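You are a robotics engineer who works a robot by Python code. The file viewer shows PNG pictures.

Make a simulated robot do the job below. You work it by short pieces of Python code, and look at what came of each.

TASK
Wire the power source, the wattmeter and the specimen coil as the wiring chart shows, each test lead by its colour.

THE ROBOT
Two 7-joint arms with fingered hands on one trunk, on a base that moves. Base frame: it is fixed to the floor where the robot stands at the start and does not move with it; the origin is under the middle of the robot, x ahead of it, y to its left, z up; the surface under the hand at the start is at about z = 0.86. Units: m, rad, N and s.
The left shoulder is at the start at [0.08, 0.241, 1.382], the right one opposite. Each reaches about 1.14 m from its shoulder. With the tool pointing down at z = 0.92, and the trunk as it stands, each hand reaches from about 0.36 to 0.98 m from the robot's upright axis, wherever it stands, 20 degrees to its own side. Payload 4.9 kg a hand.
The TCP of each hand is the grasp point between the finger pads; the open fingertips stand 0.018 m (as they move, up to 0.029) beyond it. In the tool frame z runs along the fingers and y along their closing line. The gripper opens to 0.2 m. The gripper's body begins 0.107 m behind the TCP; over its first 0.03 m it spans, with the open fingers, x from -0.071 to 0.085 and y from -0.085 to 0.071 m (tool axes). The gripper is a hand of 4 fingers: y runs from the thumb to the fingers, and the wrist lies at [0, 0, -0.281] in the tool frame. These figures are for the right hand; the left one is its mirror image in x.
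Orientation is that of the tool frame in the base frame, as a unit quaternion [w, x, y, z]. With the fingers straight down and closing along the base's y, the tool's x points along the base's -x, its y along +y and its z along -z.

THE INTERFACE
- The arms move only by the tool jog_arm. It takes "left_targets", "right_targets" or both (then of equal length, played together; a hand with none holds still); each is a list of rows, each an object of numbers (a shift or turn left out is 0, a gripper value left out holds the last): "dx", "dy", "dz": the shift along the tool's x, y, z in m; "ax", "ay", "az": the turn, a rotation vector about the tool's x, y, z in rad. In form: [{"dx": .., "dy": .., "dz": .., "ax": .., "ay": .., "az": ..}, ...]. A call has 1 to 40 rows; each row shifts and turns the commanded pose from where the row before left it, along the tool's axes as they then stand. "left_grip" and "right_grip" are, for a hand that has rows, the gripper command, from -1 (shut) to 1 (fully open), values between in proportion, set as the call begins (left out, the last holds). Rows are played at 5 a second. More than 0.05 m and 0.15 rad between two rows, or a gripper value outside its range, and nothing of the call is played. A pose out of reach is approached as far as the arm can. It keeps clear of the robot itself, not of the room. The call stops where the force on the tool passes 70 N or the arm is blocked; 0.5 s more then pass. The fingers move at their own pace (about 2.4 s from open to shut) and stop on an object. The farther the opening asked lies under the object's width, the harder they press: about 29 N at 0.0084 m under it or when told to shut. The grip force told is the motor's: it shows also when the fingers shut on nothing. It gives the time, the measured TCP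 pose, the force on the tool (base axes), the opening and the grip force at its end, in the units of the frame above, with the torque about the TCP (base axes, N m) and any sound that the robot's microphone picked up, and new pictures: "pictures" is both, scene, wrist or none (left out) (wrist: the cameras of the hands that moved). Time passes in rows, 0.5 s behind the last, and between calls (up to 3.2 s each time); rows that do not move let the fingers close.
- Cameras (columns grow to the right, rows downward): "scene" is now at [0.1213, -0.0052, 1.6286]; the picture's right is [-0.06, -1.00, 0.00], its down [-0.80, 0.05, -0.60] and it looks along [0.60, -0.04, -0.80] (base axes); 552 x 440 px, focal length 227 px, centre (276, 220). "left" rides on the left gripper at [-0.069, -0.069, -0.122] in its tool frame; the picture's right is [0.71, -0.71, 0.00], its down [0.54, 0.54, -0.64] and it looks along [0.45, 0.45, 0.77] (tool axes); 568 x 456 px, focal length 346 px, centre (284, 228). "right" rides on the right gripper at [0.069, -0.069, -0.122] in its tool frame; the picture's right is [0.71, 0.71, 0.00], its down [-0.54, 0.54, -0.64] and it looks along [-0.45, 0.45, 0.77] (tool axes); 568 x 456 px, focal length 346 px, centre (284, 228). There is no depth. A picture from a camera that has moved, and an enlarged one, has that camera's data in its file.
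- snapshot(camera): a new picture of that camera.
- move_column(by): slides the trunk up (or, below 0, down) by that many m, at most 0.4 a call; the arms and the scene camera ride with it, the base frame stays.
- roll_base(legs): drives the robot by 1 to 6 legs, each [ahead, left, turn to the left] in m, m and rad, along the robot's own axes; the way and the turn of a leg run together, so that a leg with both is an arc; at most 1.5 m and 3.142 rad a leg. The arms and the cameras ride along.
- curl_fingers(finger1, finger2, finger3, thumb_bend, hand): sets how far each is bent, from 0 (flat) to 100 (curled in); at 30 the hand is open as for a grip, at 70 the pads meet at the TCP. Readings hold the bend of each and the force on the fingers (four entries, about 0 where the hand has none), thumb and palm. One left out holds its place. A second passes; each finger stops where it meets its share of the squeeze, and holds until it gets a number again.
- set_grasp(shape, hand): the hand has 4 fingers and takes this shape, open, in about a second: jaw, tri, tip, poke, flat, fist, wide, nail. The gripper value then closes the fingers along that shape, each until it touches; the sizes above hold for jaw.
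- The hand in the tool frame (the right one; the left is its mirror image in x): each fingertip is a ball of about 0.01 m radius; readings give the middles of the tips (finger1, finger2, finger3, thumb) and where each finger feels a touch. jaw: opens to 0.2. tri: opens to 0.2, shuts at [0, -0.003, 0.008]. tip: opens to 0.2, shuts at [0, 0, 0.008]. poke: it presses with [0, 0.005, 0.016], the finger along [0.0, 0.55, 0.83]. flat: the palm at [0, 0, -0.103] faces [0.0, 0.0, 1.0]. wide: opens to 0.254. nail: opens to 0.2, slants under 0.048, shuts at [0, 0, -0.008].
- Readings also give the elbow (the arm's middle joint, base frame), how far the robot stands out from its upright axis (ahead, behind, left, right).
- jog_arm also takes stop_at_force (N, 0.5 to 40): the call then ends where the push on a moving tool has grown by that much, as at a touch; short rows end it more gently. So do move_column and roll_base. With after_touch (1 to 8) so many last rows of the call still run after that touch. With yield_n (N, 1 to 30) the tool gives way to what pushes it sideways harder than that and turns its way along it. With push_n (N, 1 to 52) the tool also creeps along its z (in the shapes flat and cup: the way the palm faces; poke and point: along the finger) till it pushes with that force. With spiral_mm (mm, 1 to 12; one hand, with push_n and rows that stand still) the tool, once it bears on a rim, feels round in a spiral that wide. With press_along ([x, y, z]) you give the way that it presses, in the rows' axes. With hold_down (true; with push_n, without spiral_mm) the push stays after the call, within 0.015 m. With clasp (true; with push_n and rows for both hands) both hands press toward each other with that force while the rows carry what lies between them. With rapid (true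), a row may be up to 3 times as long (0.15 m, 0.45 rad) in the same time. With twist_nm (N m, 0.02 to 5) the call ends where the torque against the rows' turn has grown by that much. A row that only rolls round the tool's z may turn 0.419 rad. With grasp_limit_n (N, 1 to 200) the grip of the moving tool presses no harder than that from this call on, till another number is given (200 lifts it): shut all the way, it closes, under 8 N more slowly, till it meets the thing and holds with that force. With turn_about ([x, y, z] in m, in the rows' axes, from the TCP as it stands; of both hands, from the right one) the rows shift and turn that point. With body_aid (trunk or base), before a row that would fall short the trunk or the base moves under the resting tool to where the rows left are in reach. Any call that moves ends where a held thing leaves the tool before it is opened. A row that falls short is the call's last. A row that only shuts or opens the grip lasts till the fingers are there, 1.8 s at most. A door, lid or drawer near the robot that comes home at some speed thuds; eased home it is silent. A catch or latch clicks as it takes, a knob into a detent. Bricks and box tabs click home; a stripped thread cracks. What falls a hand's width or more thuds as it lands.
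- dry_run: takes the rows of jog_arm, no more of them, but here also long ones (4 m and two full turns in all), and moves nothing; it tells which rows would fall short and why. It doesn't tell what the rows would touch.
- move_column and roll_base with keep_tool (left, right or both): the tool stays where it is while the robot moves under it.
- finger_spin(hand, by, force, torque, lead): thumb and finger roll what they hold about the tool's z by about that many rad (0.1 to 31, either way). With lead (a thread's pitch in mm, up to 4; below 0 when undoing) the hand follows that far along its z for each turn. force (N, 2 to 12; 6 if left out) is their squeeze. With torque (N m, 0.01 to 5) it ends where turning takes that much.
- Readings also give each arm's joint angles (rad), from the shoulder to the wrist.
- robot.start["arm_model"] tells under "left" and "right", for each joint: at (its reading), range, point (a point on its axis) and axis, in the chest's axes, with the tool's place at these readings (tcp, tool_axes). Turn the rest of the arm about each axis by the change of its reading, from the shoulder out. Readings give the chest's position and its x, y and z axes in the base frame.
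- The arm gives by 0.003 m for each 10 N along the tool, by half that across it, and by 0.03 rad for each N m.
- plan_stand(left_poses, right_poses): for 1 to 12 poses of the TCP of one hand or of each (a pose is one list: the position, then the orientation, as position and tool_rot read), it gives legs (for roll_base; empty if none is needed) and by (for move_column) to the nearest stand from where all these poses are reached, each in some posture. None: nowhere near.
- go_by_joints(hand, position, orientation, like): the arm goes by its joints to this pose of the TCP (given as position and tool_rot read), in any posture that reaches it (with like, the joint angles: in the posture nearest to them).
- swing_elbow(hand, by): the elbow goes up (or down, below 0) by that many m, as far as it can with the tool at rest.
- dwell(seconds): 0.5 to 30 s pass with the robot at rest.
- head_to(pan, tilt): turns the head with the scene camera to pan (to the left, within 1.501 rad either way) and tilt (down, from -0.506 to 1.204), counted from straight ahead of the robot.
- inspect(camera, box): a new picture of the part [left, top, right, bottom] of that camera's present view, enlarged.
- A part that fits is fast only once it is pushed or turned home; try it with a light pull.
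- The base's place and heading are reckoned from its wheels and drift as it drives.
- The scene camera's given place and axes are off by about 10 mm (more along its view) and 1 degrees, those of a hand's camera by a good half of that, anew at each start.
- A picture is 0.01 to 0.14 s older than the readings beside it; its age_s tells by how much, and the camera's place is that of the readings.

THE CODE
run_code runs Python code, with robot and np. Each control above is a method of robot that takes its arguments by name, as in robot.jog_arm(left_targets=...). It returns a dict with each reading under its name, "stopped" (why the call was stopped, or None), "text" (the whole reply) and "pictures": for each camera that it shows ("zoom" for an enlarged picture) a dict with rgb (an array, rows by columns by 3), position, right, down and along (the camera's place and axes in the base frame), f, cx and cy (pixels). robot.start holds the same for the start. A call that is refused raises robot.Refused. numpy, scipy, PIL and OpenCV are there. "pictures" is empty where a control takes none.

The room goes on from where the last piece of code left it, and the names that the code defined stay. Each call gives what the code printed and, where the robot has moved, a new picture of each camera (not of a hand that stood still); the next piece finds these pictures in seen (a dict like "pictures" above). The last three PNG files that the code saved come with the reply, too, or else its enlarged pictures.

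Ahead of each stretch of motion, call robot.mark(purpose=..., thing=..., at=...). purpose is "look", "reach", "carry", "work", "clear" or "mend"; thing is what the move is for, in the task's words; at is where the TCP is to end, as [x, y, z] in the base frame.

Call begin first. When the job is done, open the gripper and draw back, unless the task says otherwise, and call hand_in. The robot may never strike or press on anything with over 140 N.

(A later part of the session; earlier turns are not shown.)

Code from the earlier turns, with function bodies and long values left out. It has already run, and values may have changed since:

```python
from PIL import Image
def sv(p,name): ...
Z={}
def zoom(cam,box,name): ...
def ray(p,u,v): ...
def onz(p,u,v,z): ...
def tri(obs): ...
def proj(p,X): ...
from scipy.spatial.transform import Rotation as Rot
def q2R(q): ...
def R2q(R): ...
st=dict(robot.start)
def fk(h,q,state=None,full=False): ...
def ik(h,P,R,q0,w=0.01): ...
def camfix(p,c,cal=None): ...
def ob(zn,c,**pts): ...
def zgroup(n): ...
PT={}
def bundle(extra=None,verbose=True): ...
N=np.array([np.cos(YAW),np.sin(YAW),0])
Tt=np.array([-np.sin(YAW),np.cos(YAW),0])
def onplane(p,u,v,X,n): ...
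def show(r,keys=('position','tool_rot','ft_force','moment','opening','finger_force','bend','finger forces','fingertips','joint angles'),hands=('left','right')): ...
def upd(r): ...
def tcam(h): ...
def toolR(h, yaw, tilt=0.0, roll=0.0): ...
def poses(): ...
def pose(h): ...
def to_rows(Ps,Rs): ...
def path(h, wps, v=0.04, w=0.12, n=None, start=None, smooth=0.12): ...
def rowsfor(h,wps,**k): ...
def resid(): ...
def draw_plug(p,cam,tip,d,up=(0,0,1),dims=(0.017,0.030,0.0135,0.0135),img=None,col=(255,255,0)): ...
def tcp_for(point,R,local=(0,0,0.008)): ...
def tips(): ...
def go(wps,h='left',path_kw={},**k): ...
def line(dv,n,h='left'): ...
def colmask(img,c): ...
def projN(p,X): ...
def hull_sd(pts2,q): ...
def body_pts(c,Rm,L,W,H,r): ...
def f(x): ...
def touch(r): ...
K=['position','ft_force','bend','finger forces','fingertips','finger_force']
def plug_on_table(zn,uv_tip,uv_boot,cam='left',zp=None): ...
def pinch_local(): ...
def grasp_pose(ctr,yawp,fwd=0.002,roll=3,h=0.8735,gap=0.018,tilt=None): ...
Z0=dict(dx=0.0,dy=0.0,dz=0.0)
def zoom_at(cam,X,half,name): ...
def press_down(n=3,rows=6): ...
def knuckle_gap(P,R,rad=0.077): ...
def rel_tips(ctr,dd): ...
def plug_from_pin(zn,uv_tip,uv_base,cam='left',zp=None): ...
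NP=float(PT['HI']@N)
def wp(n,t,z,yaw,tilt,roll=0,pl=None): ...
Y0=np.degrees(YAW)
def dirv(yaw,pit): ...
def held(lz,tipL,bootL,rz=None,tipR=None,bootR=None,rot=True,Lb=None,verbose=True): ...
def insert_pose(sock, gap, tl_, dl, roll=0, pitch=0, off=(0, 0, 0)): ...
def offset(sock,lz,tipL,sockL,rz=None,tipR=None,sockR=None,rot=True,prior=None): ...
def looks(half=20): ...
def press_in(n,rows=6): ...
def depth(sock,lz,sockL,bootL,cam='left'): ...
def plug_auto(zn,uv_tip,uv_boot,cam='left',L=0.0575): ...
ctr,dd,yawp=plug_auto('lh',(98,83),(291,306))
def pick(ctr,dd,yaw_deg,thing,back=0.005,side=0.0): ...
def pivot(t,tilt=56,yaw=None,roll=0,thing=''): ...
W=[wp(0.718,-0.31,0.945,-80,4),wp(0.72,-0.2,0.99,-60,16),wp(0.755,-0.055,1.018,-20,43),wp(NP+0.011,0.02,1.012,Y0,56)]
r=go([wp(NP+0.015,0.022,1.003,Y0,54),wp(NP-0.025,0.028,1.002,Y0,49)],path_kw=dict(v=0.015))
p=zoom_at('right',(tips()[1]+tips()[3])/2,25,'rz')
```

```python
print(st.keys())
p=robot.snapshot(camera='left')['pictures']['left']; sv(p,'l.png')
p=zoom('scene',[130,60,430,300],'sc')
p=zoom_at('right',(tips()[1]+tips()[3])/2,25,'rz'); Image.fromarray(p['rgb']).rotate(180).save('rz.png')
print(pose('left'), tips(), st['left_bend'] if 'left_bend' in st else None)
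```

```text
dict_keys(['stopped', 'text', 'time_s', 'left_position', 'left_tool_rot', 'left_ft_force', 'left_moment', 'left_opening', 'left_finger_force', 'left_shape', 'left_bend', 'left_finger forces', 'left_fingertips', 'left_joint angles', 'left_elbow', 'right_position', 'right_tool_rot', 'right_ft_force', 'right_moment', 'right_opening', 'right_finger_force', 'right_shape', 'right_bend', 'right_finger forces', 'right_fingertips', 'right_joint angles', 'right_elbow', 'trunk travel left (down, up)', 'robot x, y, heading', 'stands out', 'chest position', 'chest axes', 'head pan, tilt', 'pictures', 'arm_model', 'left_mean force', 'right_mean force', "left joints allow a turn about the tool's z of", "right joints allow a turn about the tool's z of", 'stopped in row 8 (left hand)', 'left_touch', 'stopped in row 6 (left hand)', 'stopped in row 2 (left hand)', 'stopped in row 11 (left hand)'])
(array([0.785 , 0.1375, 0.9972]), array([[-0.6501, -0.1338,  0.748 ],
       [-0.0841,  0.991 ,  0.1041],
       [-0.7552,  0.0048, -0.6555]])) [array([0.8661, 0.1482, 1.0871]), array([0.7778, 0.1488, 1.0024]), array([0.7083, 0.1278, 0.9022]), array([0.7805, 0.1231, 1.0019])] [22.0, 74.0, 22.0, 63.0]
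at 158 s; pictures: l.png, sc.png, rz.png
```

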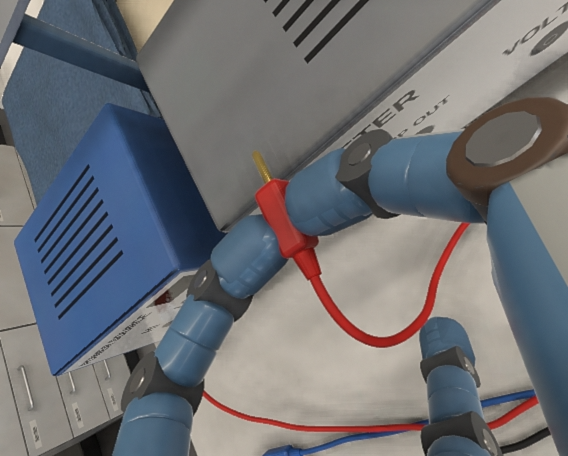

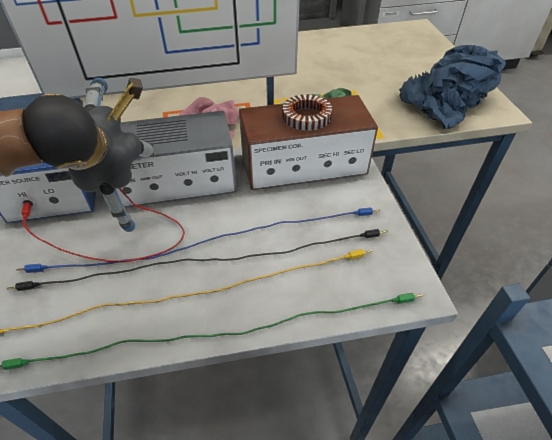

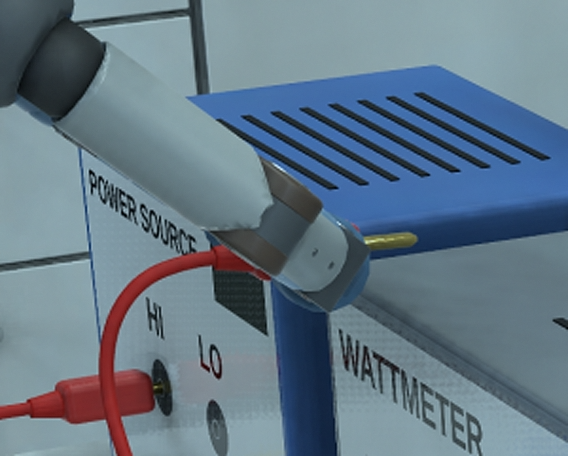

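```python
W=wp(NP-0.056,0.032,0.975,Y0,49)
robot.mark(purpose='carry',thing='red test lead (second plug) to wattmeter AMP IN',at=list(map(float,W[0])))
r=go([wp(NP-0.045,0.031,0.997,Y0,49),W],path_kw=dict(v=0.008),grasp_limit_n=18)
show(r,hands=['left'],keys=K+['opening']); touch(r); print(tips(), np.linalg.norm(tips()[1]-tips()[3]))
zoom('left',[210,130,350,300],'lh')
p=zoom_at('right',(tips()[1]+tips()[3])/2,25,'rz'); Image.fromarray(p['rgb']).rotate(180).save('rz.png')
```

```text
rows 8 stopped None err [ 0.0006  0.0008 -0.0012] [-0.003  0.001 -0.001] F [0.3, -0.5, -0.6]
t 160.1 stopped None
  left position [0.756, 0.138, 0.9689]
  left ft_force [0.3, -0.5, -0.6]
  left bend [25.0, 74.0, 26.0, 63.0]
  left finger forces [0.0, 16.4, 0.0, 0.0, 16.5, 0.1]
  left fingertips [[-0.1155, -0.0003, 0.0057], [0.0003, 0.0127, -0.0075], [0.116, 0.0003, 0.0062], [0.0004, -0.0131, -0.0078]]
  left finger_force 18.1
  left opening 0.0056
['left_touch: [-, [0.0009, 0.007, 0.0], -, [-0.0001, -0.0072, -0.0008]]']
[array([0.8355, 0.1489, 1.0522]), array([0.7485, 0.1498, 0.9736]), array([0.6851, 0.1282, 0.8774]), array([0.7517, 0.1242, 0.9738])] 0.02580193791171509
at 160 s; pictures: scene, left, lh.png, rz.png
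```

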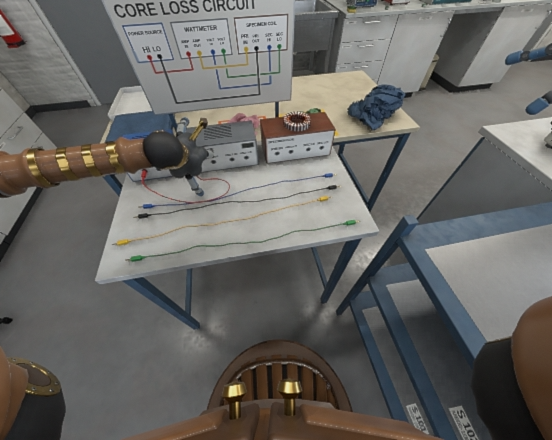

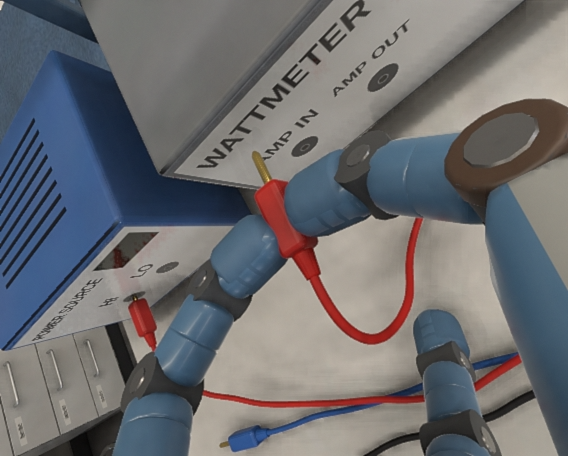

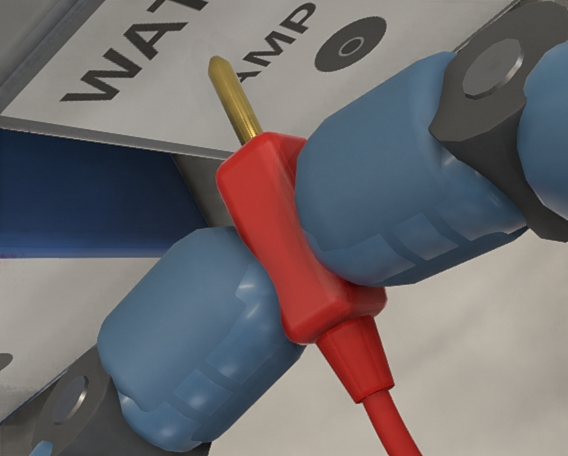

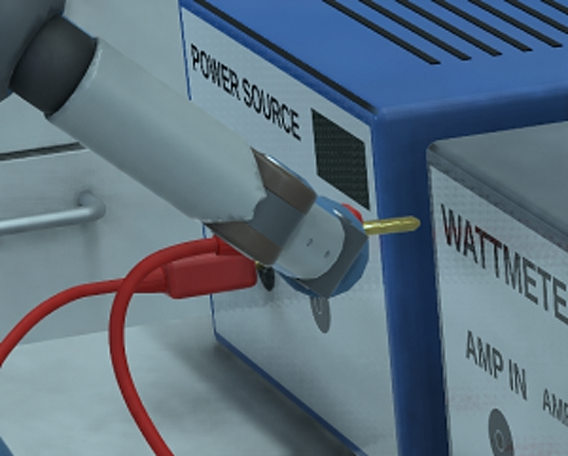

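```python
r=upd(robot.curl_fingers(finger1=0,finger3=69,hand='left'))
show(r,hands=['left'],keys=K+['opening']); touch(r); print(tips())
zoom('left',[210,130,350,300],'lh')
p=zoom_at('right',(tips()[1]+tips()[3])/2,25,'rz'); Image.fromarray(p['rgb']).rotate(180).save('rz.png')
```

```text
t 161.2 stopped None
  left position [0.7559, 0.1381, 0.9689]
  left ft_force [1.2, -0.7, -0.3]
  left bend [15.0, 74.0, 38.0, 63.0]
  left finger forces [0.0, 16.4, 0.0, 0.0, 16.3, 0.0]
  left fingertips [[-0.1315, 0.0, -0.0042], [0.0003, 0.0127, -0.0075], [0.0882, 0.0006, 0.0142], [0.0004, -0.0131, -0.0078]]
  left finger_force 17.1
  left opening 0.1181
['left_touch: [-, [-0.0001, 0.0059, -0.0005], -, [0.0001, -0.0068, -0.0009]]']
[array([0.8383, 0.1498, 1.0708]), array([0.7484, 0.1499, 0.9736]), array([0.709 , 0.132 , 0.8931]), array([0.7516, 0.1243, 0.9738])]
at 161 s; pictures: scene, left, lh.png, rz.png
```

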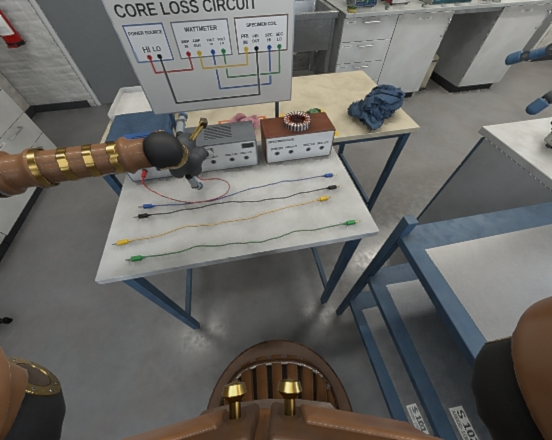

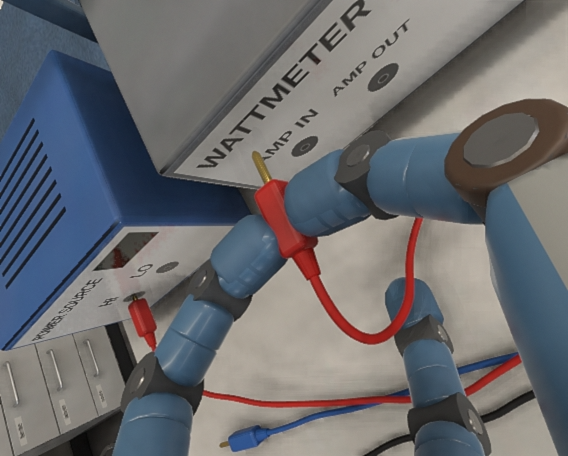

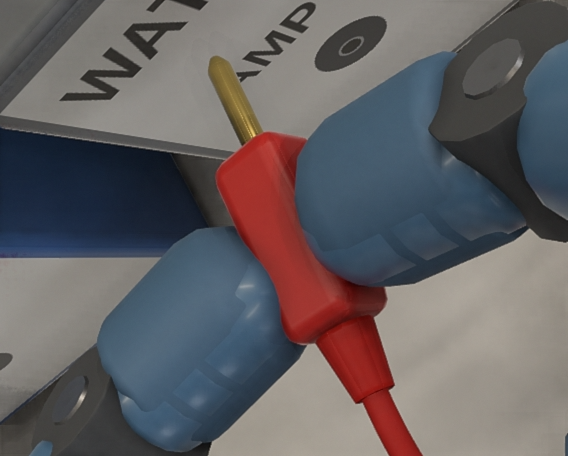

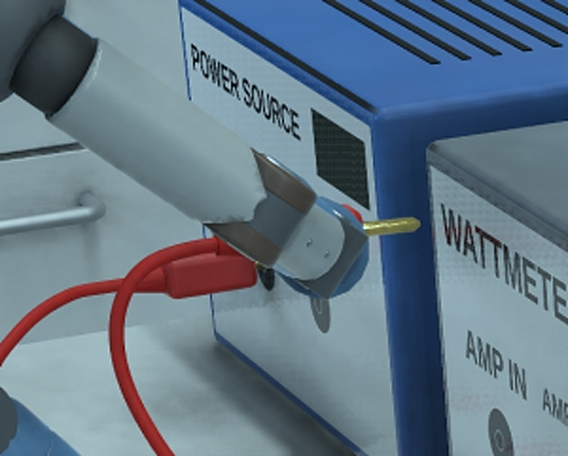

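```python
tl_,dl=held('lh',(217,58),(377,393),'rz',(418,223),(217,246))
Wi=insert_pose('AIN',0.018,tl_,dl,0,pitch=1.5)
print(Wi[0], pose('left')[0], np.degrees(Rot.from_matrix(Wi[1]@pose('left')[1].T).as_rotvec()))
Wm=(Wi[0]+[0,0,0.038],Wi[1])
robot.mark(purpose='carry',thing='red test lead (second plug) to wattmeter AMP IN',at=list(map(float,Wi[0])))
r=go([Wm],path_kw=dict(v=0.005),stop_at_force=5)
show(r,hands=['left'],keys=K+['opening']); touch(r); print(tips())
```

```text
tip [0.7861 0.1394 0.9696] yaw 4.7 pitch -1.7 | pinch behind tip 0.0363 off axis [0.     0.0007 0.003 ] | rel tilt 50.7 res [-0.2  0.5 -0.2 -0.5 -1.  -0.4  1.  -2.1  0.1]
  right cam offset px [-5.6 -3.5]
[0.7567 0.1387 0.9014] [0.7559 0.1381 0.9689] [ 0.5824 -3.1981  3.1751]
rows 8 stopped None err [ 0.0011 -0.0002  0.0002] [ 0.002  0.001 -0.001] F [0.6, 0.9, -0.5]
t 163.3 stopped None
  left position [0.7578, 0.1385, 0.9396]
  left ft_force [0.6, 0.9, -0.5]
  left bend [9.0, 73.0, 44.0, 64.0]
  left finger forces [0.0, 12.7, 0.0, 0.1, 12.6, 0.0]
  left fingertips [[-0.139, 0.0003, -0.0095], [-0.0003, 0.0141, -0.0066], [0.0735, -0.0001, 0.015], [0.0005, -0.0113, -0.0079]]
  left finger_force 13.0
  left opening 0.125
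['left_touch: [-, [-0.0006, 0.0078, -0.0026], -, [-0.0003, -0.0041, -0.0015]]']
[array([0.8342, 0.1536, 1.0551]), array([0.7502, 0.1514, 0.9439]), array([0.7251, 0.132 , 0.8724]), array([0.7535, 0.1262, 0.9441])]
at 163 s; pictures: scene, left
```

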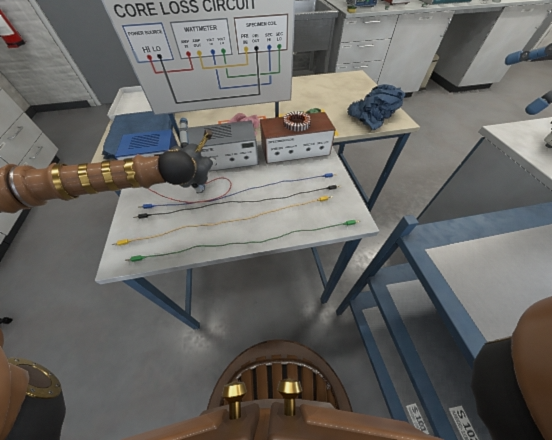

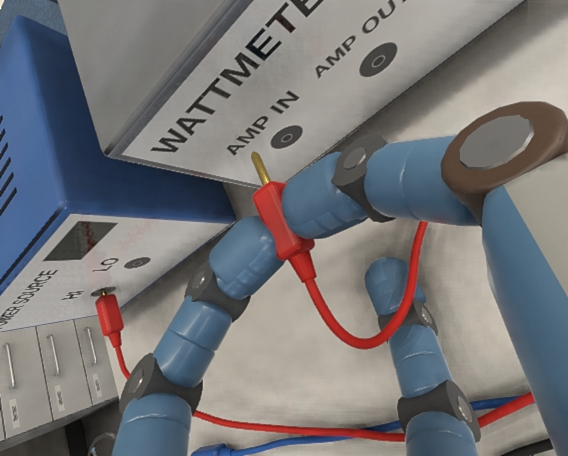

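```python
r=upd(robot.curl_fingers(finger1=0,finger3=69,hand='left'))
show(r,hands=['left'],keys=K+['opening']); touch(r); print(tips())
if r['left_bend'][2]<62:
    r=upd(robot.dwell(seconds=1.0)); show(r,hands=['left'],keys=K+['opening']); touch(r); print(tips())
zoom('left',[210,130,350,300],'lh')
p=zoom_at('right',(tips()[1]+tips()[3])/2,25,'rz'); Image.fromarray(p['rgb']).rotate(180).save('rz.png')
```

```text
t 164.3 stopped None
  left position [0.7575, 0.1384, 0.9399]
  left ft_force [-0.6, 0.4, 0.3]
  left bend [10.0, 73.0, 51.0, 64.0]
  left finger forces [0.0, 12.5, 0.0, 0.0, 12.4, 0.0]
  left fingertips [[-0.139, 0.0003, -0.0095], [-0.0003, 0.0141, -0.0066], [0.0539, 0.0, 0.0167], [0.0005, -0.0113, -0.0079]]
  left finger_force 12.4
  left opening 0.1244
['left_touch: [-, [-0.0004, 0.0082, -0.0027], -, [-0.0002, -0.0052, -0.0005]]']
[array([0.8339, 0.1534, 1.0554]), array([0.7499, 0.1513, 0.9442]), array([0.7379, 0.1347, 0.8871]), array([0.7532, 0.126 , 0.9443])]
t 165.4 stopped None
  left position [0.7575, 0.1384, 0.9399]
  left ft_force [0.6, -0.8, 0.3]
  left bend [10.0, 73.0, 52.0, 64.0]
  left finger forces [0.1, 12.4, 0.1, 0.1, 12.4, 0.1]
  left fingertips [[-0.139, 0.0003, -0.0095], [-0.0003, 0.0141, -0.0066], [0.0513, -0.0001, 0.0176], [0.0005, -0.0113, -0.0079]]
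  left finger_force 11.7
  left opening 0.1244
['left_touch: [-, [0.0004, 0.0083, -0.0027], -, [-0.0001, -0.0049, -0.0012]]']
[array([0.8339, 0.1533, 1.0554]), array([0.7499, 0.1513, 0.9442]), array([0.7402, 0.135 , 0.8886]), array([0.7532, 0.1261, 0.9443])]
at 165 s; pictures: scene, lh.png, rz.png
```

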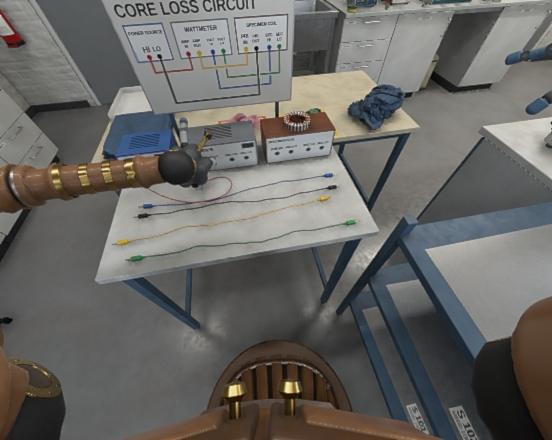

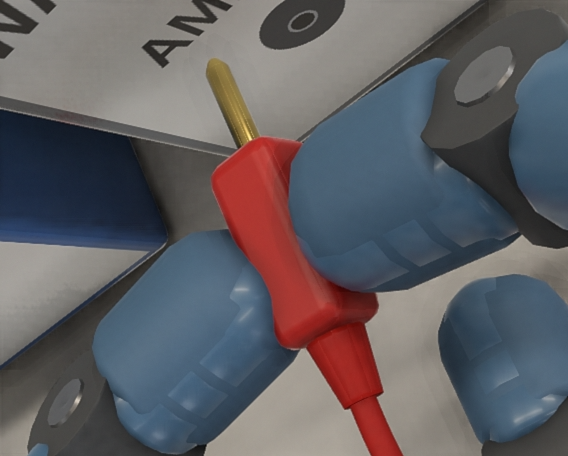

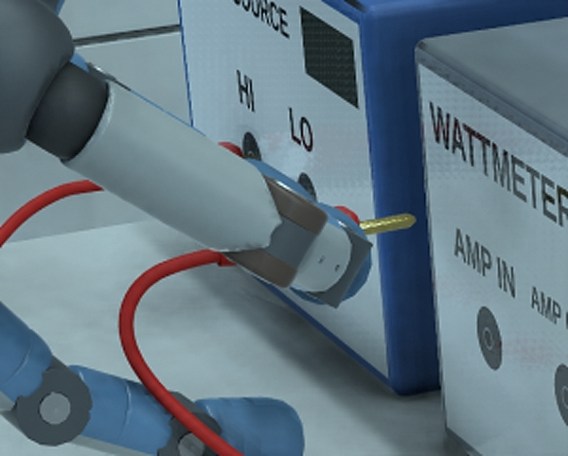

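```python
r=upd(robot.curl_fingers(finger3=70,hand='left'))
show(r,hands=['left'],keys=K+['opening']); touch(r); print(tips()); print(r['text'])
zoom('left',[210,130,470,400],'lh')
p=zoom_at('right',(tips()[1]+tips()[3])/2-0.03*N-[0,0,0.02],35,'rz'); Image.fromarray(p['rgb']).rotate(180).save('rz.png')
```

```text
t 166.3 stopped None
  left position [0.7575, 0.1383, 0.9399]
  left ft_force [-0.4, -0.3, -0.3]
  left bend [10.0, 73.0, 57.0, 97.0]
  left finger forces [0.0, 13.3, 0.1, 0.0, 13.1, 0.0]
  left fingertips [[-0.139, 0.0003, -0.0095], [0.0, 0.0143, -0.0056], [0.0386, 0.0, 0.0164], [0.0001, -0.0111, -0.0083]]
  left finger_force 13.2
  left opening 0.1243
['left_touch: [-, [0.0004, 0.009, -0.003], -, [0.0003, -0.0035, -0.0029]]']
[array([0.8339, 0.1532, 1.0554]), array([0.7505, 0.1515, 0.9434]), array([0.7469, 0.1363, 0.8994]), array([0.7531, 0.1261, 0.9449])]
time_s: 166.3
left_position: [0.7575, 0.1383, 0.9399]
left_tool_rot: [0.437, -0.085, 0.894, 0.042]
left_ft_force: [-0.4, -0.3, -0.3]
left_mean force: [-0.2, 0.25, -0.06]
left_moment: [0.0, 0.01, -0.02]
left_opening: 0.1243
left_finger_force: 13.2
left_shape: fingers
left_bend: [10.0, 73.0, 57.0, 97.0]
left_finger forces: [0.0, 13.3, 0.1, 0.0, 13.1, 0.0]
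left_fingertips: [[-0.139, 0.0003, -0.0095], [0.0, 0.0143, -0.0056], [0.0386, 0.0, 0.0164], [0.0001, -0.0111, -0.0083]]
left_touch: [-, [0.0004, 0.009, -0.003], -, [0.0003, -0.0035, -0.0029]]
left_joint angles: [0.958, 1.492, -1.799, 2.192, -2.697, 1.391, 0.037]
left_elbow: [0.3677, 0.4705, 1.1801]
right_position: [0.6002, -0.7715, 1.1926]
right_tool_rot: [0.09, -0.208, 0.963, 0.145]
right_ft_force: [-0.2, 0.2, -0.7]
right_mean force: [-0.07, -0.21, 0.29]
right_moment: [0.01, 0.0, -0.03]
right_opening: 0.1999
right_finger_force: 0.0
right_shape: nail
right_bend: [0.0, 30.0, 0.0, 30.0]
right_finger forces: [0.0, 0.0, 0.1, 0.0, 0.1, 0.0]
right_fingertips: [[0.1467, -0.0002, -0.0127], [0.0004, 0.1094, 0.0084], [-0.1463, 0.0001, -0.0134], [0.0, -0.1099, 0.008]]
right_joint angles: [1.429, 1.756, -1.267, 1.283, 2.011, -1.806, -2.002]
right_elbow: [0.1804, -0.7776, 1.3166]
trunk travel left (down, up): [-0.241, 0.599]
robot x, y, heading: [0.0004, -0.1102, -0.001]
stands out: [0.845, 0.3, 0.657, 0.82]
chest position: [0.0045, -0.1125, 1.223]
chest axes: [[1.0, -0.0008, -0.0039], [0.0008, 1.0, 0.0014], [0.0039, -0.0014, 1.0]]
head pan, tilt: [-0.063, 0.927]
at 167 s; pictures: scene, lh.png, rz.png
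```

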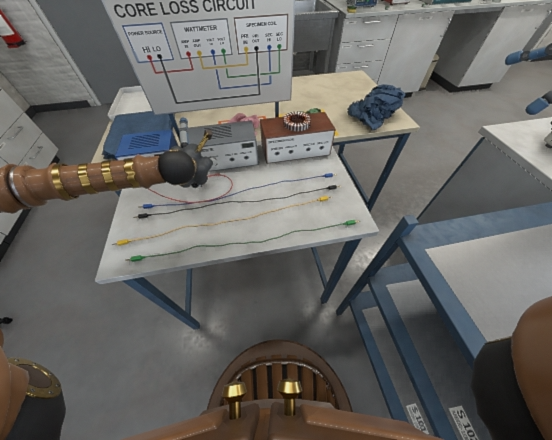

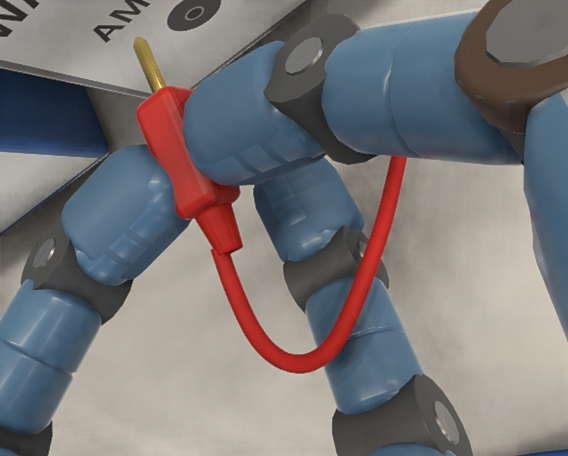

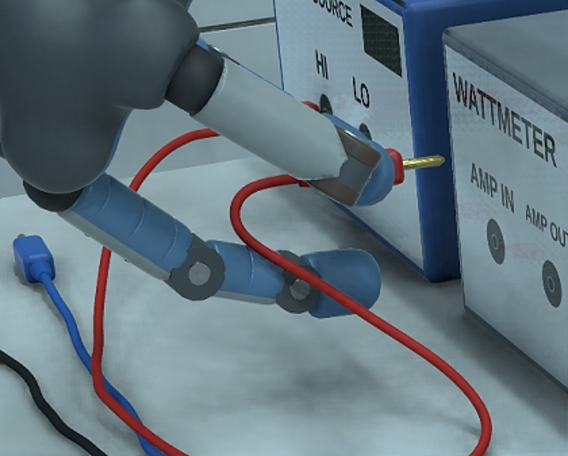

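```python
r=upd(robot.curl_fingers(finger3=76,hand='left'))
show(r,hands=['left'],keys=K+['opening']); touch(r); print(tips())
zoom('left',[210,130,470,400],'lh')
p=zoom_at('right',(tips()[1]+tips()[3])/2-0.03*N-[0,0,0.02],35,'rz'); Image.fromarray(p['rgb']).rotate(180).save('rz.png')
```

```text
t 171.0 stopped None
  left position [0.7575, 0.1384, 0.9399]
  left ft_force [-0.1, -0.7, -0.3]
  left bend [10.0, 73.0, 69.0, 63.0]
  left finger forces [0.0, 13.2, 0.1, 0.0, 12.8, 0.0]
  left fingertips [[-0.139, 0.0003, -0.0095], [0.0, 0.0153, -0.0059], [0.0142, -0.0001, 0.0072], [0.0, -0.0092, -0.0101]]
  left finger_force 13.0
  left opening 0.1244
['left_touch: [-, [-0.0007, 0.0104, -0.007], -, [-0.0002, -0.003, -0.0093]]']
[array([0.8339, 0.1534, 1.0554]), array([0.75  , 0.1525, 0.9435]), array([0.7545, 0.1377, 0.9243]), array([0.7514, 0.1278, 0.9461])]
at 172 s; pictures: scene, lh.png, rz.png
```

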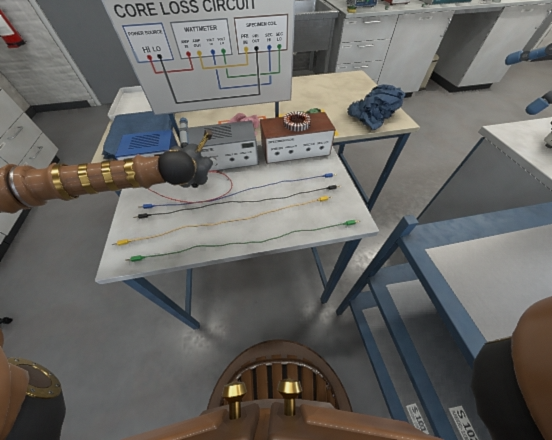

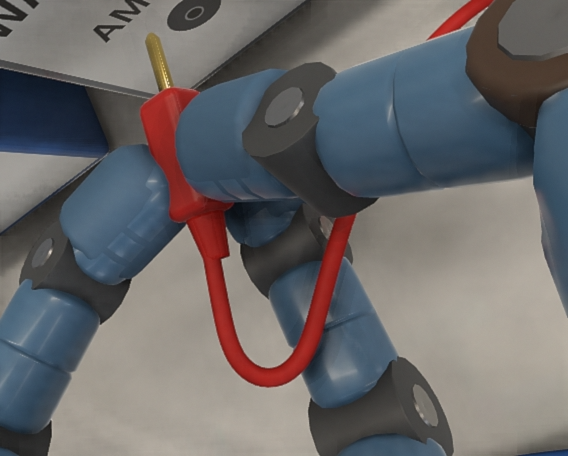

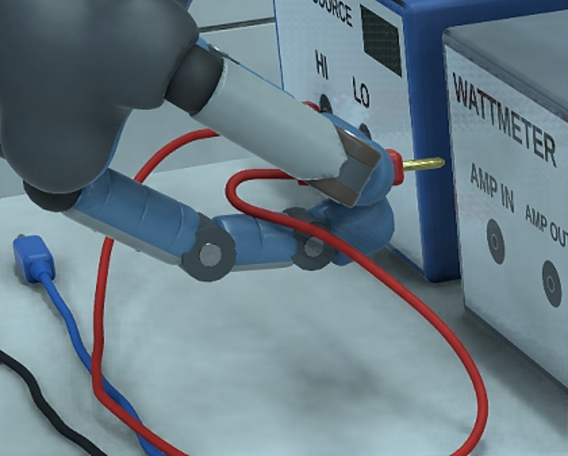

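```python
r=upd(robot.curl_fingers(finger3=68,hand='left'))
show(r,hands=['left'],keys=K+['opening']); touch(r); print(tips())
zoom('left',[210,130,350,300],'lh')
p=zoom_at('right',(tips()[1]+tips()[3])/2,25,'rz'); Image.fromarray(p['rgb']).rotate(180).save('rz.png')
```

```text
t 175.8 stopped None
  left position [0.7575, 0.1384, 0.9399]
  left ft_force [-0.1, -0.4, -0.3]
  left bend [10.0, 73.0, 68.0, 63.0]
  left finger forces [0.0, 13.2, 0.0, 0.1, 13.1, 0.1]
  left fingertips [[-0.139, 0.0003, -0.0095], [0.0, 0.0153, -0.0059], [0.018, 0.0002, 0.0057], [0.0, -0.0092, -0.0101]]
  left finger_force 12.4
  left opening 0.1244
['left_touch: [-, [-0.0002, 0.0097, -0.007], -, [-0.0001, -0.0024, -0.0103]]']
[array([0.8339, 0.1534, 1.0554]), array([0.75  , 0.1525, 0.9435]), array([0.751 , 0.1374, 0.9222]), array([0.7514, 0.1278, 0.9461])]
at 176 s; pictures: scene, lh.png, rz.png
```

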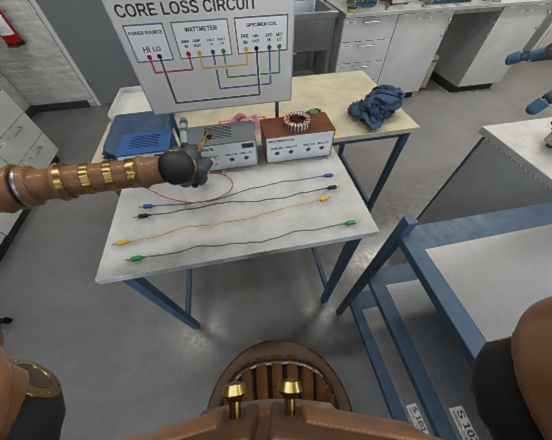

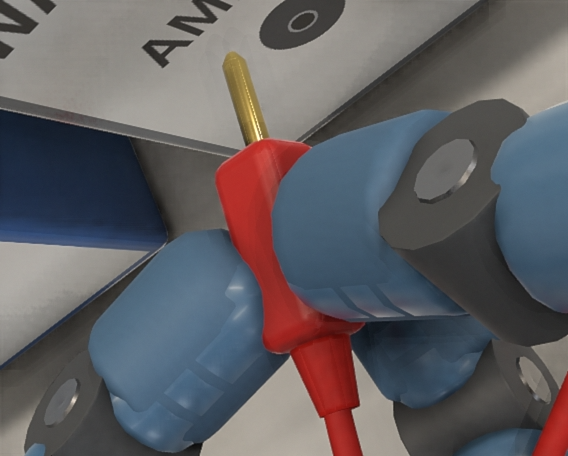

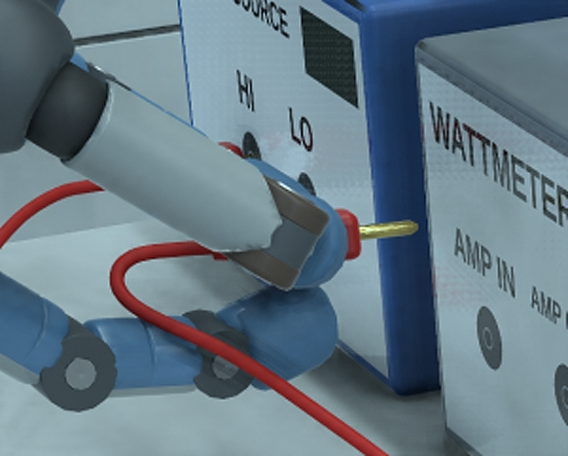

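```python
tl_,dl=held('lh',(232,51),(339,413),'rz',(418,228),(215,249))
Wi=insert_pose('AIN',0.007,tl_,dl,0,pitch=1.5)
print(tl_,dl,Wi[0], pose('left')[0], np.degrees(Rot.from_matrix(Wi[1]@pose('left')[1].T).as_rotvec()), knuckle_gap(*Wi))
print([np.round(Wi[0]+Wi[1]@np.array(t),4) for t in st['left_fingertips']])
```

```text
tip [0.7869 0.1388 0.9415] yaw -0.6 pitch -1.1 | pinch behind tip 0.0363 off axis [0.0001 0.001  0.0026] | rel tilt 53.2 res [-0.   0.6 -0.5 -0.6 -1.2 -0.6  0.9 -1.7  0.5]
  right cam offset px [-2.8 -2.9]
[-0.019  -0.0053  0.0218] [-0.5862 -0.2018  0.7846] [0.7687 0.1385 0.9009] [0.7575 0.1384 0.9399] [ 0.1447 -2.6207  8.5111] 0.04826316370141083
[array([0.8368, 0.164 , 1.0198]), array([0.7591, 0.1514, 0.9042]), array([0.7633, 0.1367, 0.8829]), array([0.764 , 0.1272, 0.9068])]
at 176 s; pictures: none, as the robot has not moved
```

```python
Wi=insert_pose('AIN',0.007,tl_,dl,0,pitch=0.3)
robot.mark(purpose='carry',thing='red test lead (second plug) to wattmeter AMP IN',at=list(map(float,Wi[0])))
r=go([(Wi[0]-0.005*N+[0,0,0.008],Wi[1]),Wi],path_kw=dict(v=0.005),stop_at_force=4)
show(r,hands=['left'],keys=K+['opening']); touch(r); print(tips())
looks()
```

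```text
rows 11 stopped None err [-0.0032 -0.0007 -0.0011] [-0.004 -0.004  0.002] F [-0.3, 0.3, -0.3]
t 178.9 stopped None
  left position [0.7655, 0.1378, 0.9004]
  left ft_force [-0.3, 0.3, -0.3]
  left bend [10.0, 73.0, 68.0, 63.0]
  left finger forces [0.1, 13.1, 0.0, 0.0, 13.1, 0.0]
  left fingertips [[-0.139, 0.0003, -0.0095], [0.0, 0.0153, -0.0059], [0.018, 0.0002, 0.0057], [0.0, -0.0092, -0.0101]]
  left finger_force 13.9
  left opening 0.1244
['left_touch: [-, [-0.0003, 0.0103, -0.0071], -, [-0.0004, -0.0029, -0.0098]]']
[array([0.8355, 0.164 , 1.018 ]), array([0.7559, 0.1506, 0.9038]), array([0.7597, 0.1358, 0.8825]), array([0.7609, 0.1264, 0.9065])]
at 180 s; pictures: scene, left, rz.png, lt.png
```

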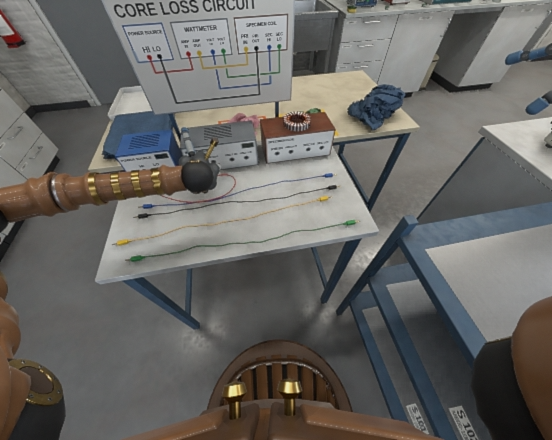

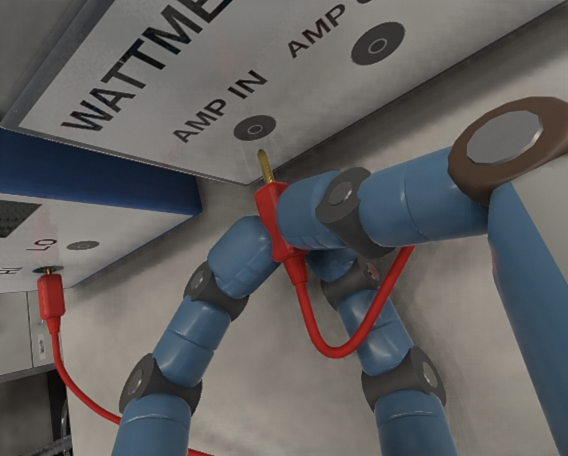

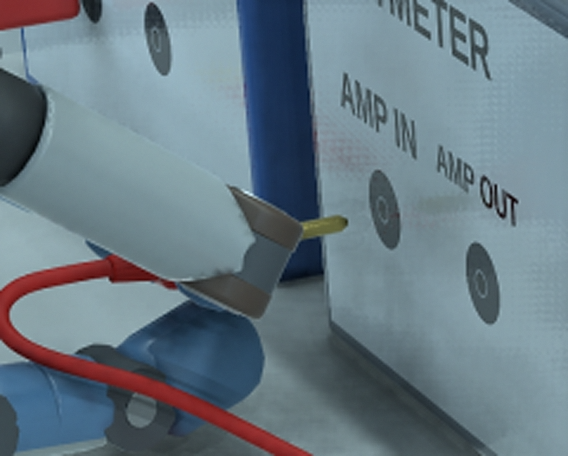

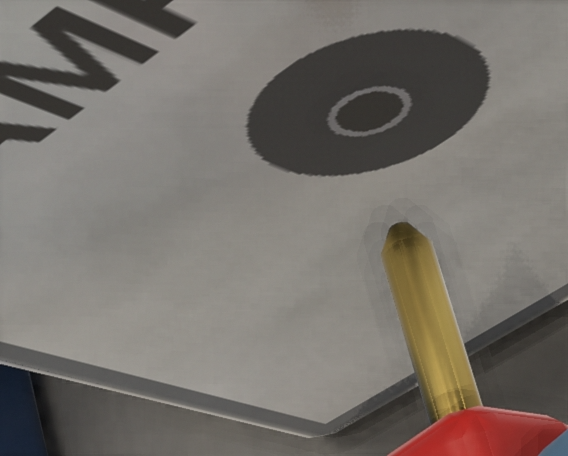

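```python
x=offset('AIN','lt',(400,226),(370,111),'rz',(347,223),(383,211))
P,R=pose('left'); print(P+R@tl_-PT['AIN'], ((P+R@tl_-PT['AIN'])@N,(P+R@tl_-PT['AIN'])@Tt))
print(Z['lt']['position'], P+R@np.array([-0.069,-0.069,-0.122]))
```

```text
socket seen at [ 0.0004 -0.0029  0.0026] px err [  7.1 -30.7]
tip - socket: n -0.0085  t 0.0013  z -0.0017 res [-0.  -0.1  0.2 -0.1]
[-0.0101 -0.0016 -0.001 ] (np.float64(-0.01025558763008101), np.float64(-0.00021298167135692649))
[0.7369 0.0527 1.0301] [0.7344 0.0544 1.0288]
at 180 s; pictures: none, as the robot has not moved
```

```python
P0i=pose('left')[0].copy(); gap0=-(x@N)
corr=-(x-(x@N)*N)
robot.mark(purpose='work',thing='red test lead plug into wattmeter AMP IN',at=list(map(float,P0i+corr+(gap0+0.0175)*N)))
rows=line(corr+0.003*N,2)+line((gap0-0.003+0.016)*N,8)
r=upd(robot.jog_arm(left_targets=rows,stop_at_force=6))
print('advance',(pose('left')[0]-P0i)@N,'gap0',gap0,(pose('left')[0]-P0i)@Tt,(pose('left')[0]-P0i)[2])
show(r,hands=['left'],keys=K); touch(r)
looks(); zoom('left',[210,110,350,280],'lh')
```

```text
advance 0.023028953670759078 gap0 0.008465135929189113 -0.001381047729092984 0.0045000000000000595
t 182.4 stopped stopped in row 10 (left hand): the force on the tool changed by as much as was asked; the commanded pose now lies on the row's line, as far along as the tool got
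  left position [0.7885, 0.1396, 0.9049]
  left ft_force [-1.6, -0.2, 0.3]
  left bend [10.0, 73.0, 68.0, 63.0]
  left finger forces [0.0, 12.9, 0.0, 0.0, 12.8, 0.1]
  left fingertips [[-0.139, 0.0003, -0.0095], [0.0, 0.0153, -0.0059], [0.018, 0.0002, 0.0057], [-0.0003, -0.008, -0.011]]
  left finger_force 13.1
['left_touch: [-, [-0.0001, 0.0103, -0.0078], -, [-0.0002, -0.0017, -0.0099]]']
at 182 s; pictures: scene, left, rz.png, lt.png, lh.png
```

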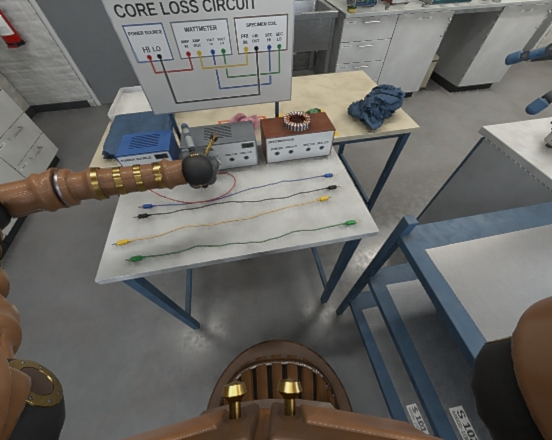

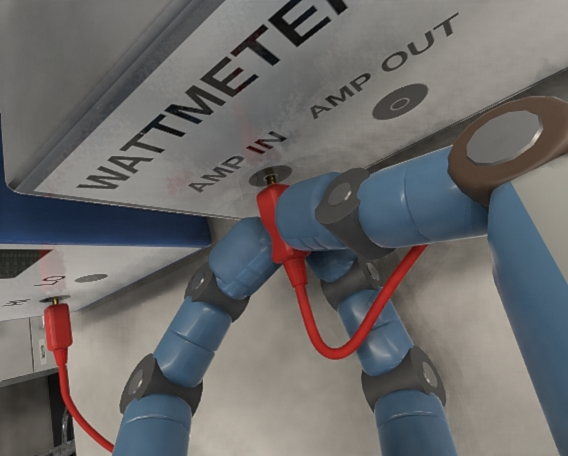

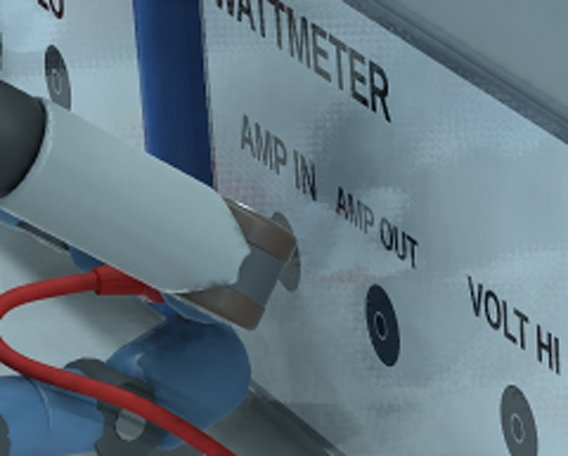

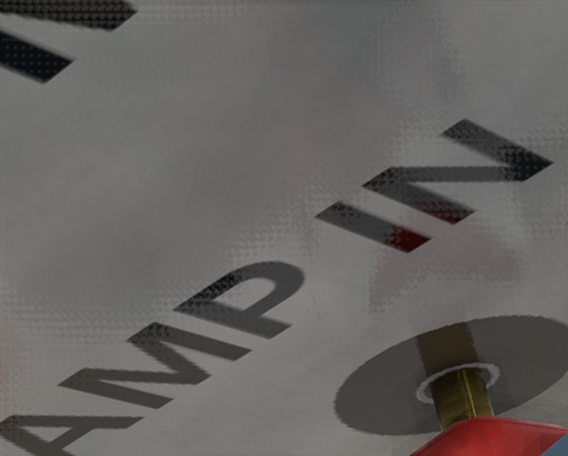

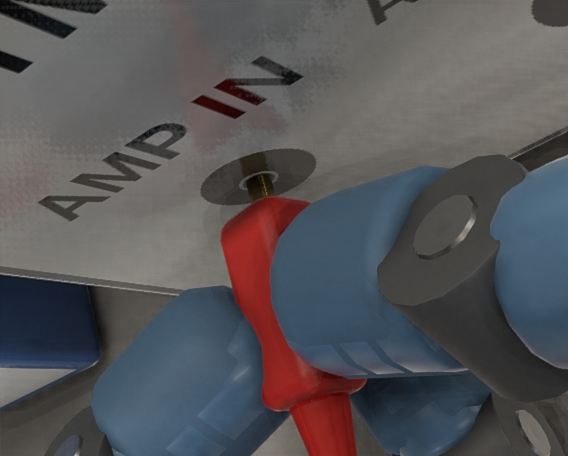

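```python
p=zoom('left',[245,150,305,198],'before')
P,R=pose('left'); d=R.T@N
r=upd(robot.jog_arm(left_targets=[Z0]*7,push_n=14,press_along=[float(v) for v in d],grasp_limit_n=28))
print('advance',(pose('left')[0]-P0i)@N,(pose('left')[0]-P0i)@Tt,(pose('left')[0]-P0i)[2])
show(r,hands=['left'],keys=K+['mean force']); touch(r)
p=zoom('left',[245,150,305,198],'after'); zoom('left',[210,110,350,280],'lh')
```

```text
advance 0.02747517201524322 -0.002806229273028043 0.0034000000000000696
t 184.0 stopped None
  left position [0.7931, 0.1388, 0.9038]
  left ft_force [-12.8, -0.9, 0.0]
  left bend [10.0, 73.0, 68.0, 63.0]
  left finger forces [0.0, 15.5, 0.0, 0.0, 14.2, 0.0]
  left fingertips [[-0.139, 0.0003, -0.0095], [0.0021, 0.0146, -0.0055], [0.018, 0.0002, 0.0057], [-0.001, -0.0082, -0.012]]
  left finger_force 14.7
  left mean force [-9.32, -0.72, -0.15]
['left_touch: [-, [0.0005, 0.0104, -0.0083], -, [0.001, -0.0027, -0.0094]]']
at 184 s; pictures: scene, left, before.png, after.png, lh.png
```

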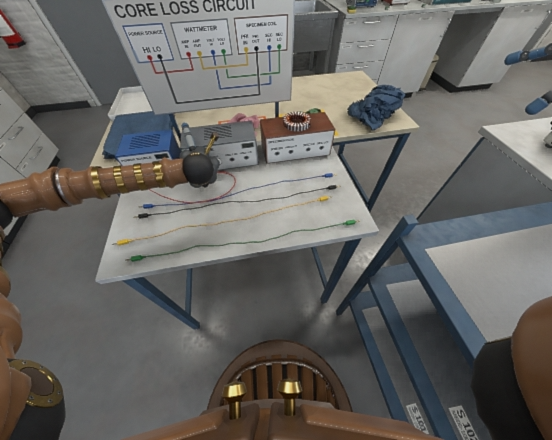

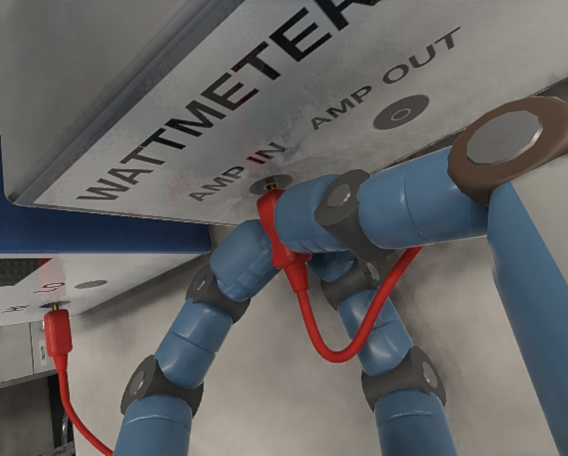

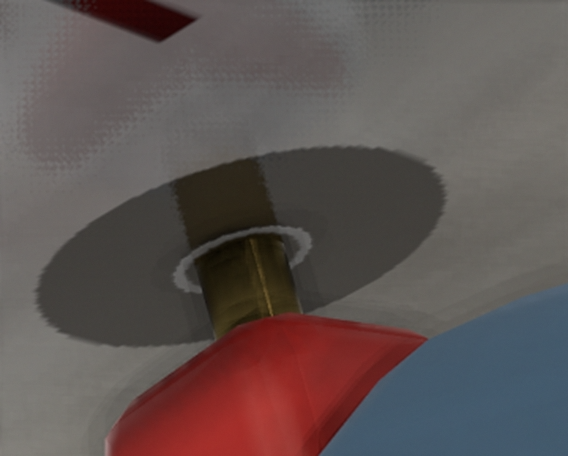

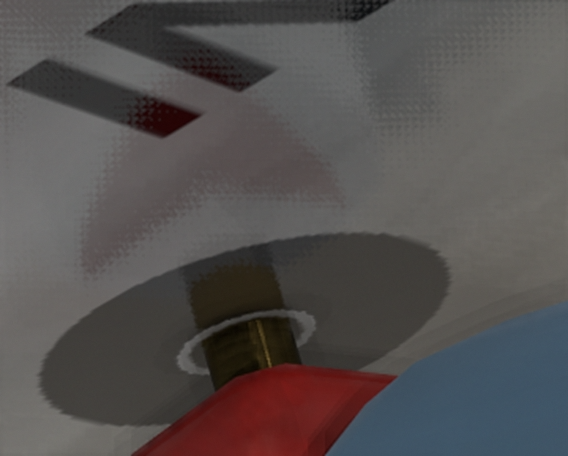

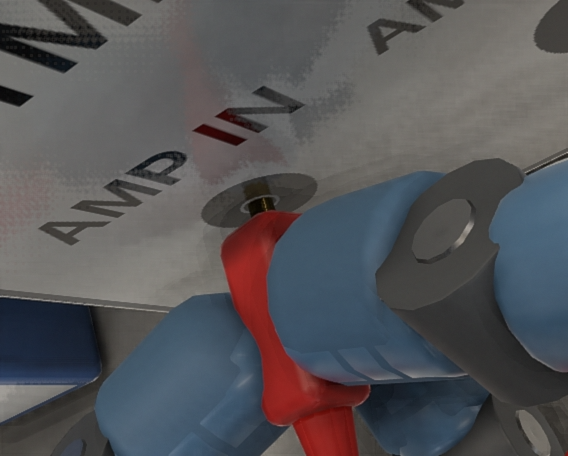

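```python
zoom('left',[200,150,380,310],'lh')
p=zoom_at('right',PT['AIN']-0.025*N,20,'rz'); Image.fromarray(p['rgb']).rotate(180).save('rz.png')
zoom('left',[10,280,110,380],'hi')
```

```text
at 184 s; pictures: lh.png, rz.png, hi.png
```

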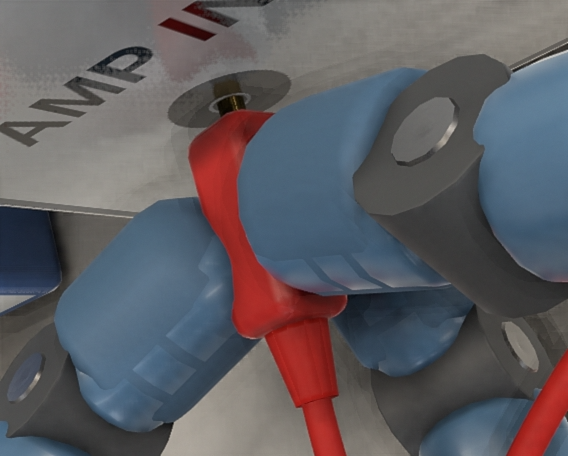

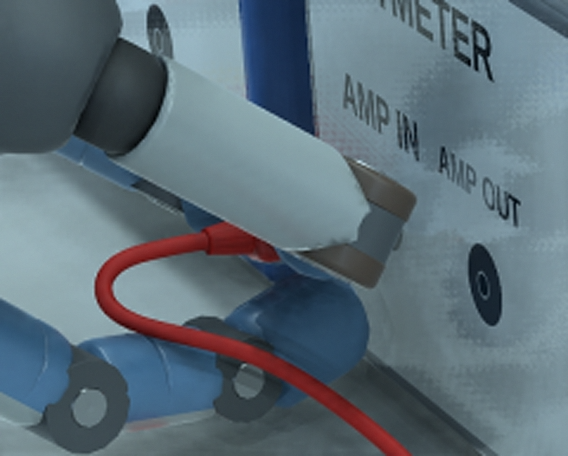

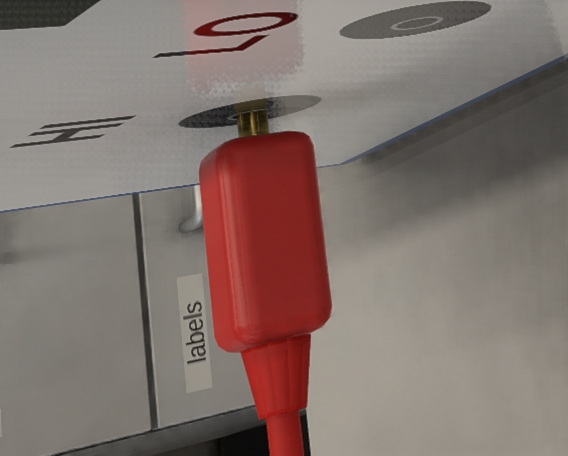

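```python
depth('AIN','lh',(230,103),(319,401))
depth('HI','hi',(252,114),(283,412))
```

```text
boot end 0.0444 before the panel, side -0.0005 -> pin in by 0.0129 sock px err [ 0. -5.]
boot end 0.0444 before the panel, side 0.0006 -> pin in by 0.0129 sock px err [-19.4   6.2]
at 184 s; pictures: none, as the robot has not moved
```

```python
P,R=pose('left'); d=R.T@N
r=upd(robot.jog_arm(left_targets=[Z0]*6,push_n=21,press_along=[float(v) for v in d]))
print('advance',(pose('left')[0]-P0i)@N,(pose('left')[0]-P0i)@Tt,(pose('left')[0]-P0i)[2])
show(r,hands=['left'],keys=K+['mean force']); touch(r)
p=zoom('left',[245,160,305,208],'after'); zoom('left',[200,150,380,310],'lh')
p=zoom_at('right',PT['AIN']-0.025*N,20,'rz'); Image.fromarray(p['rgb']).rotate(180).save('rz.png')
```

```text
advance 0.0335832055120536 -0.0024430119801543706 0.0038000000000000256
t 185.6 stopped None
  left position [0.7991, 0.14, 0.9042]
  left ft_force [-14.5, -2.2, -0.4]
  left bend [10.0, 73.0, 68.0, 63.0]
  left finger forces [0.0, 15.9, 0.0, 0.0, 15.1, 0.1]
  left fingertips [[-0.139, 0.0003, -0.0095], [0.003, 0.0158, -0.006], [0.018, 0.0002, 0.0057], [0.0, -0.0065, -0.0138]]
  left finger_force 15.5
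  left mean force [-12.94, -1.23, -0.11]
['left_touch: [-, [0.0029, 0.0111, -0.0078], -, [0.0023, -0.0023, -0.0097]]']
at 186 s; pictures: scene, left, after.png, lh.png, rz.png
```

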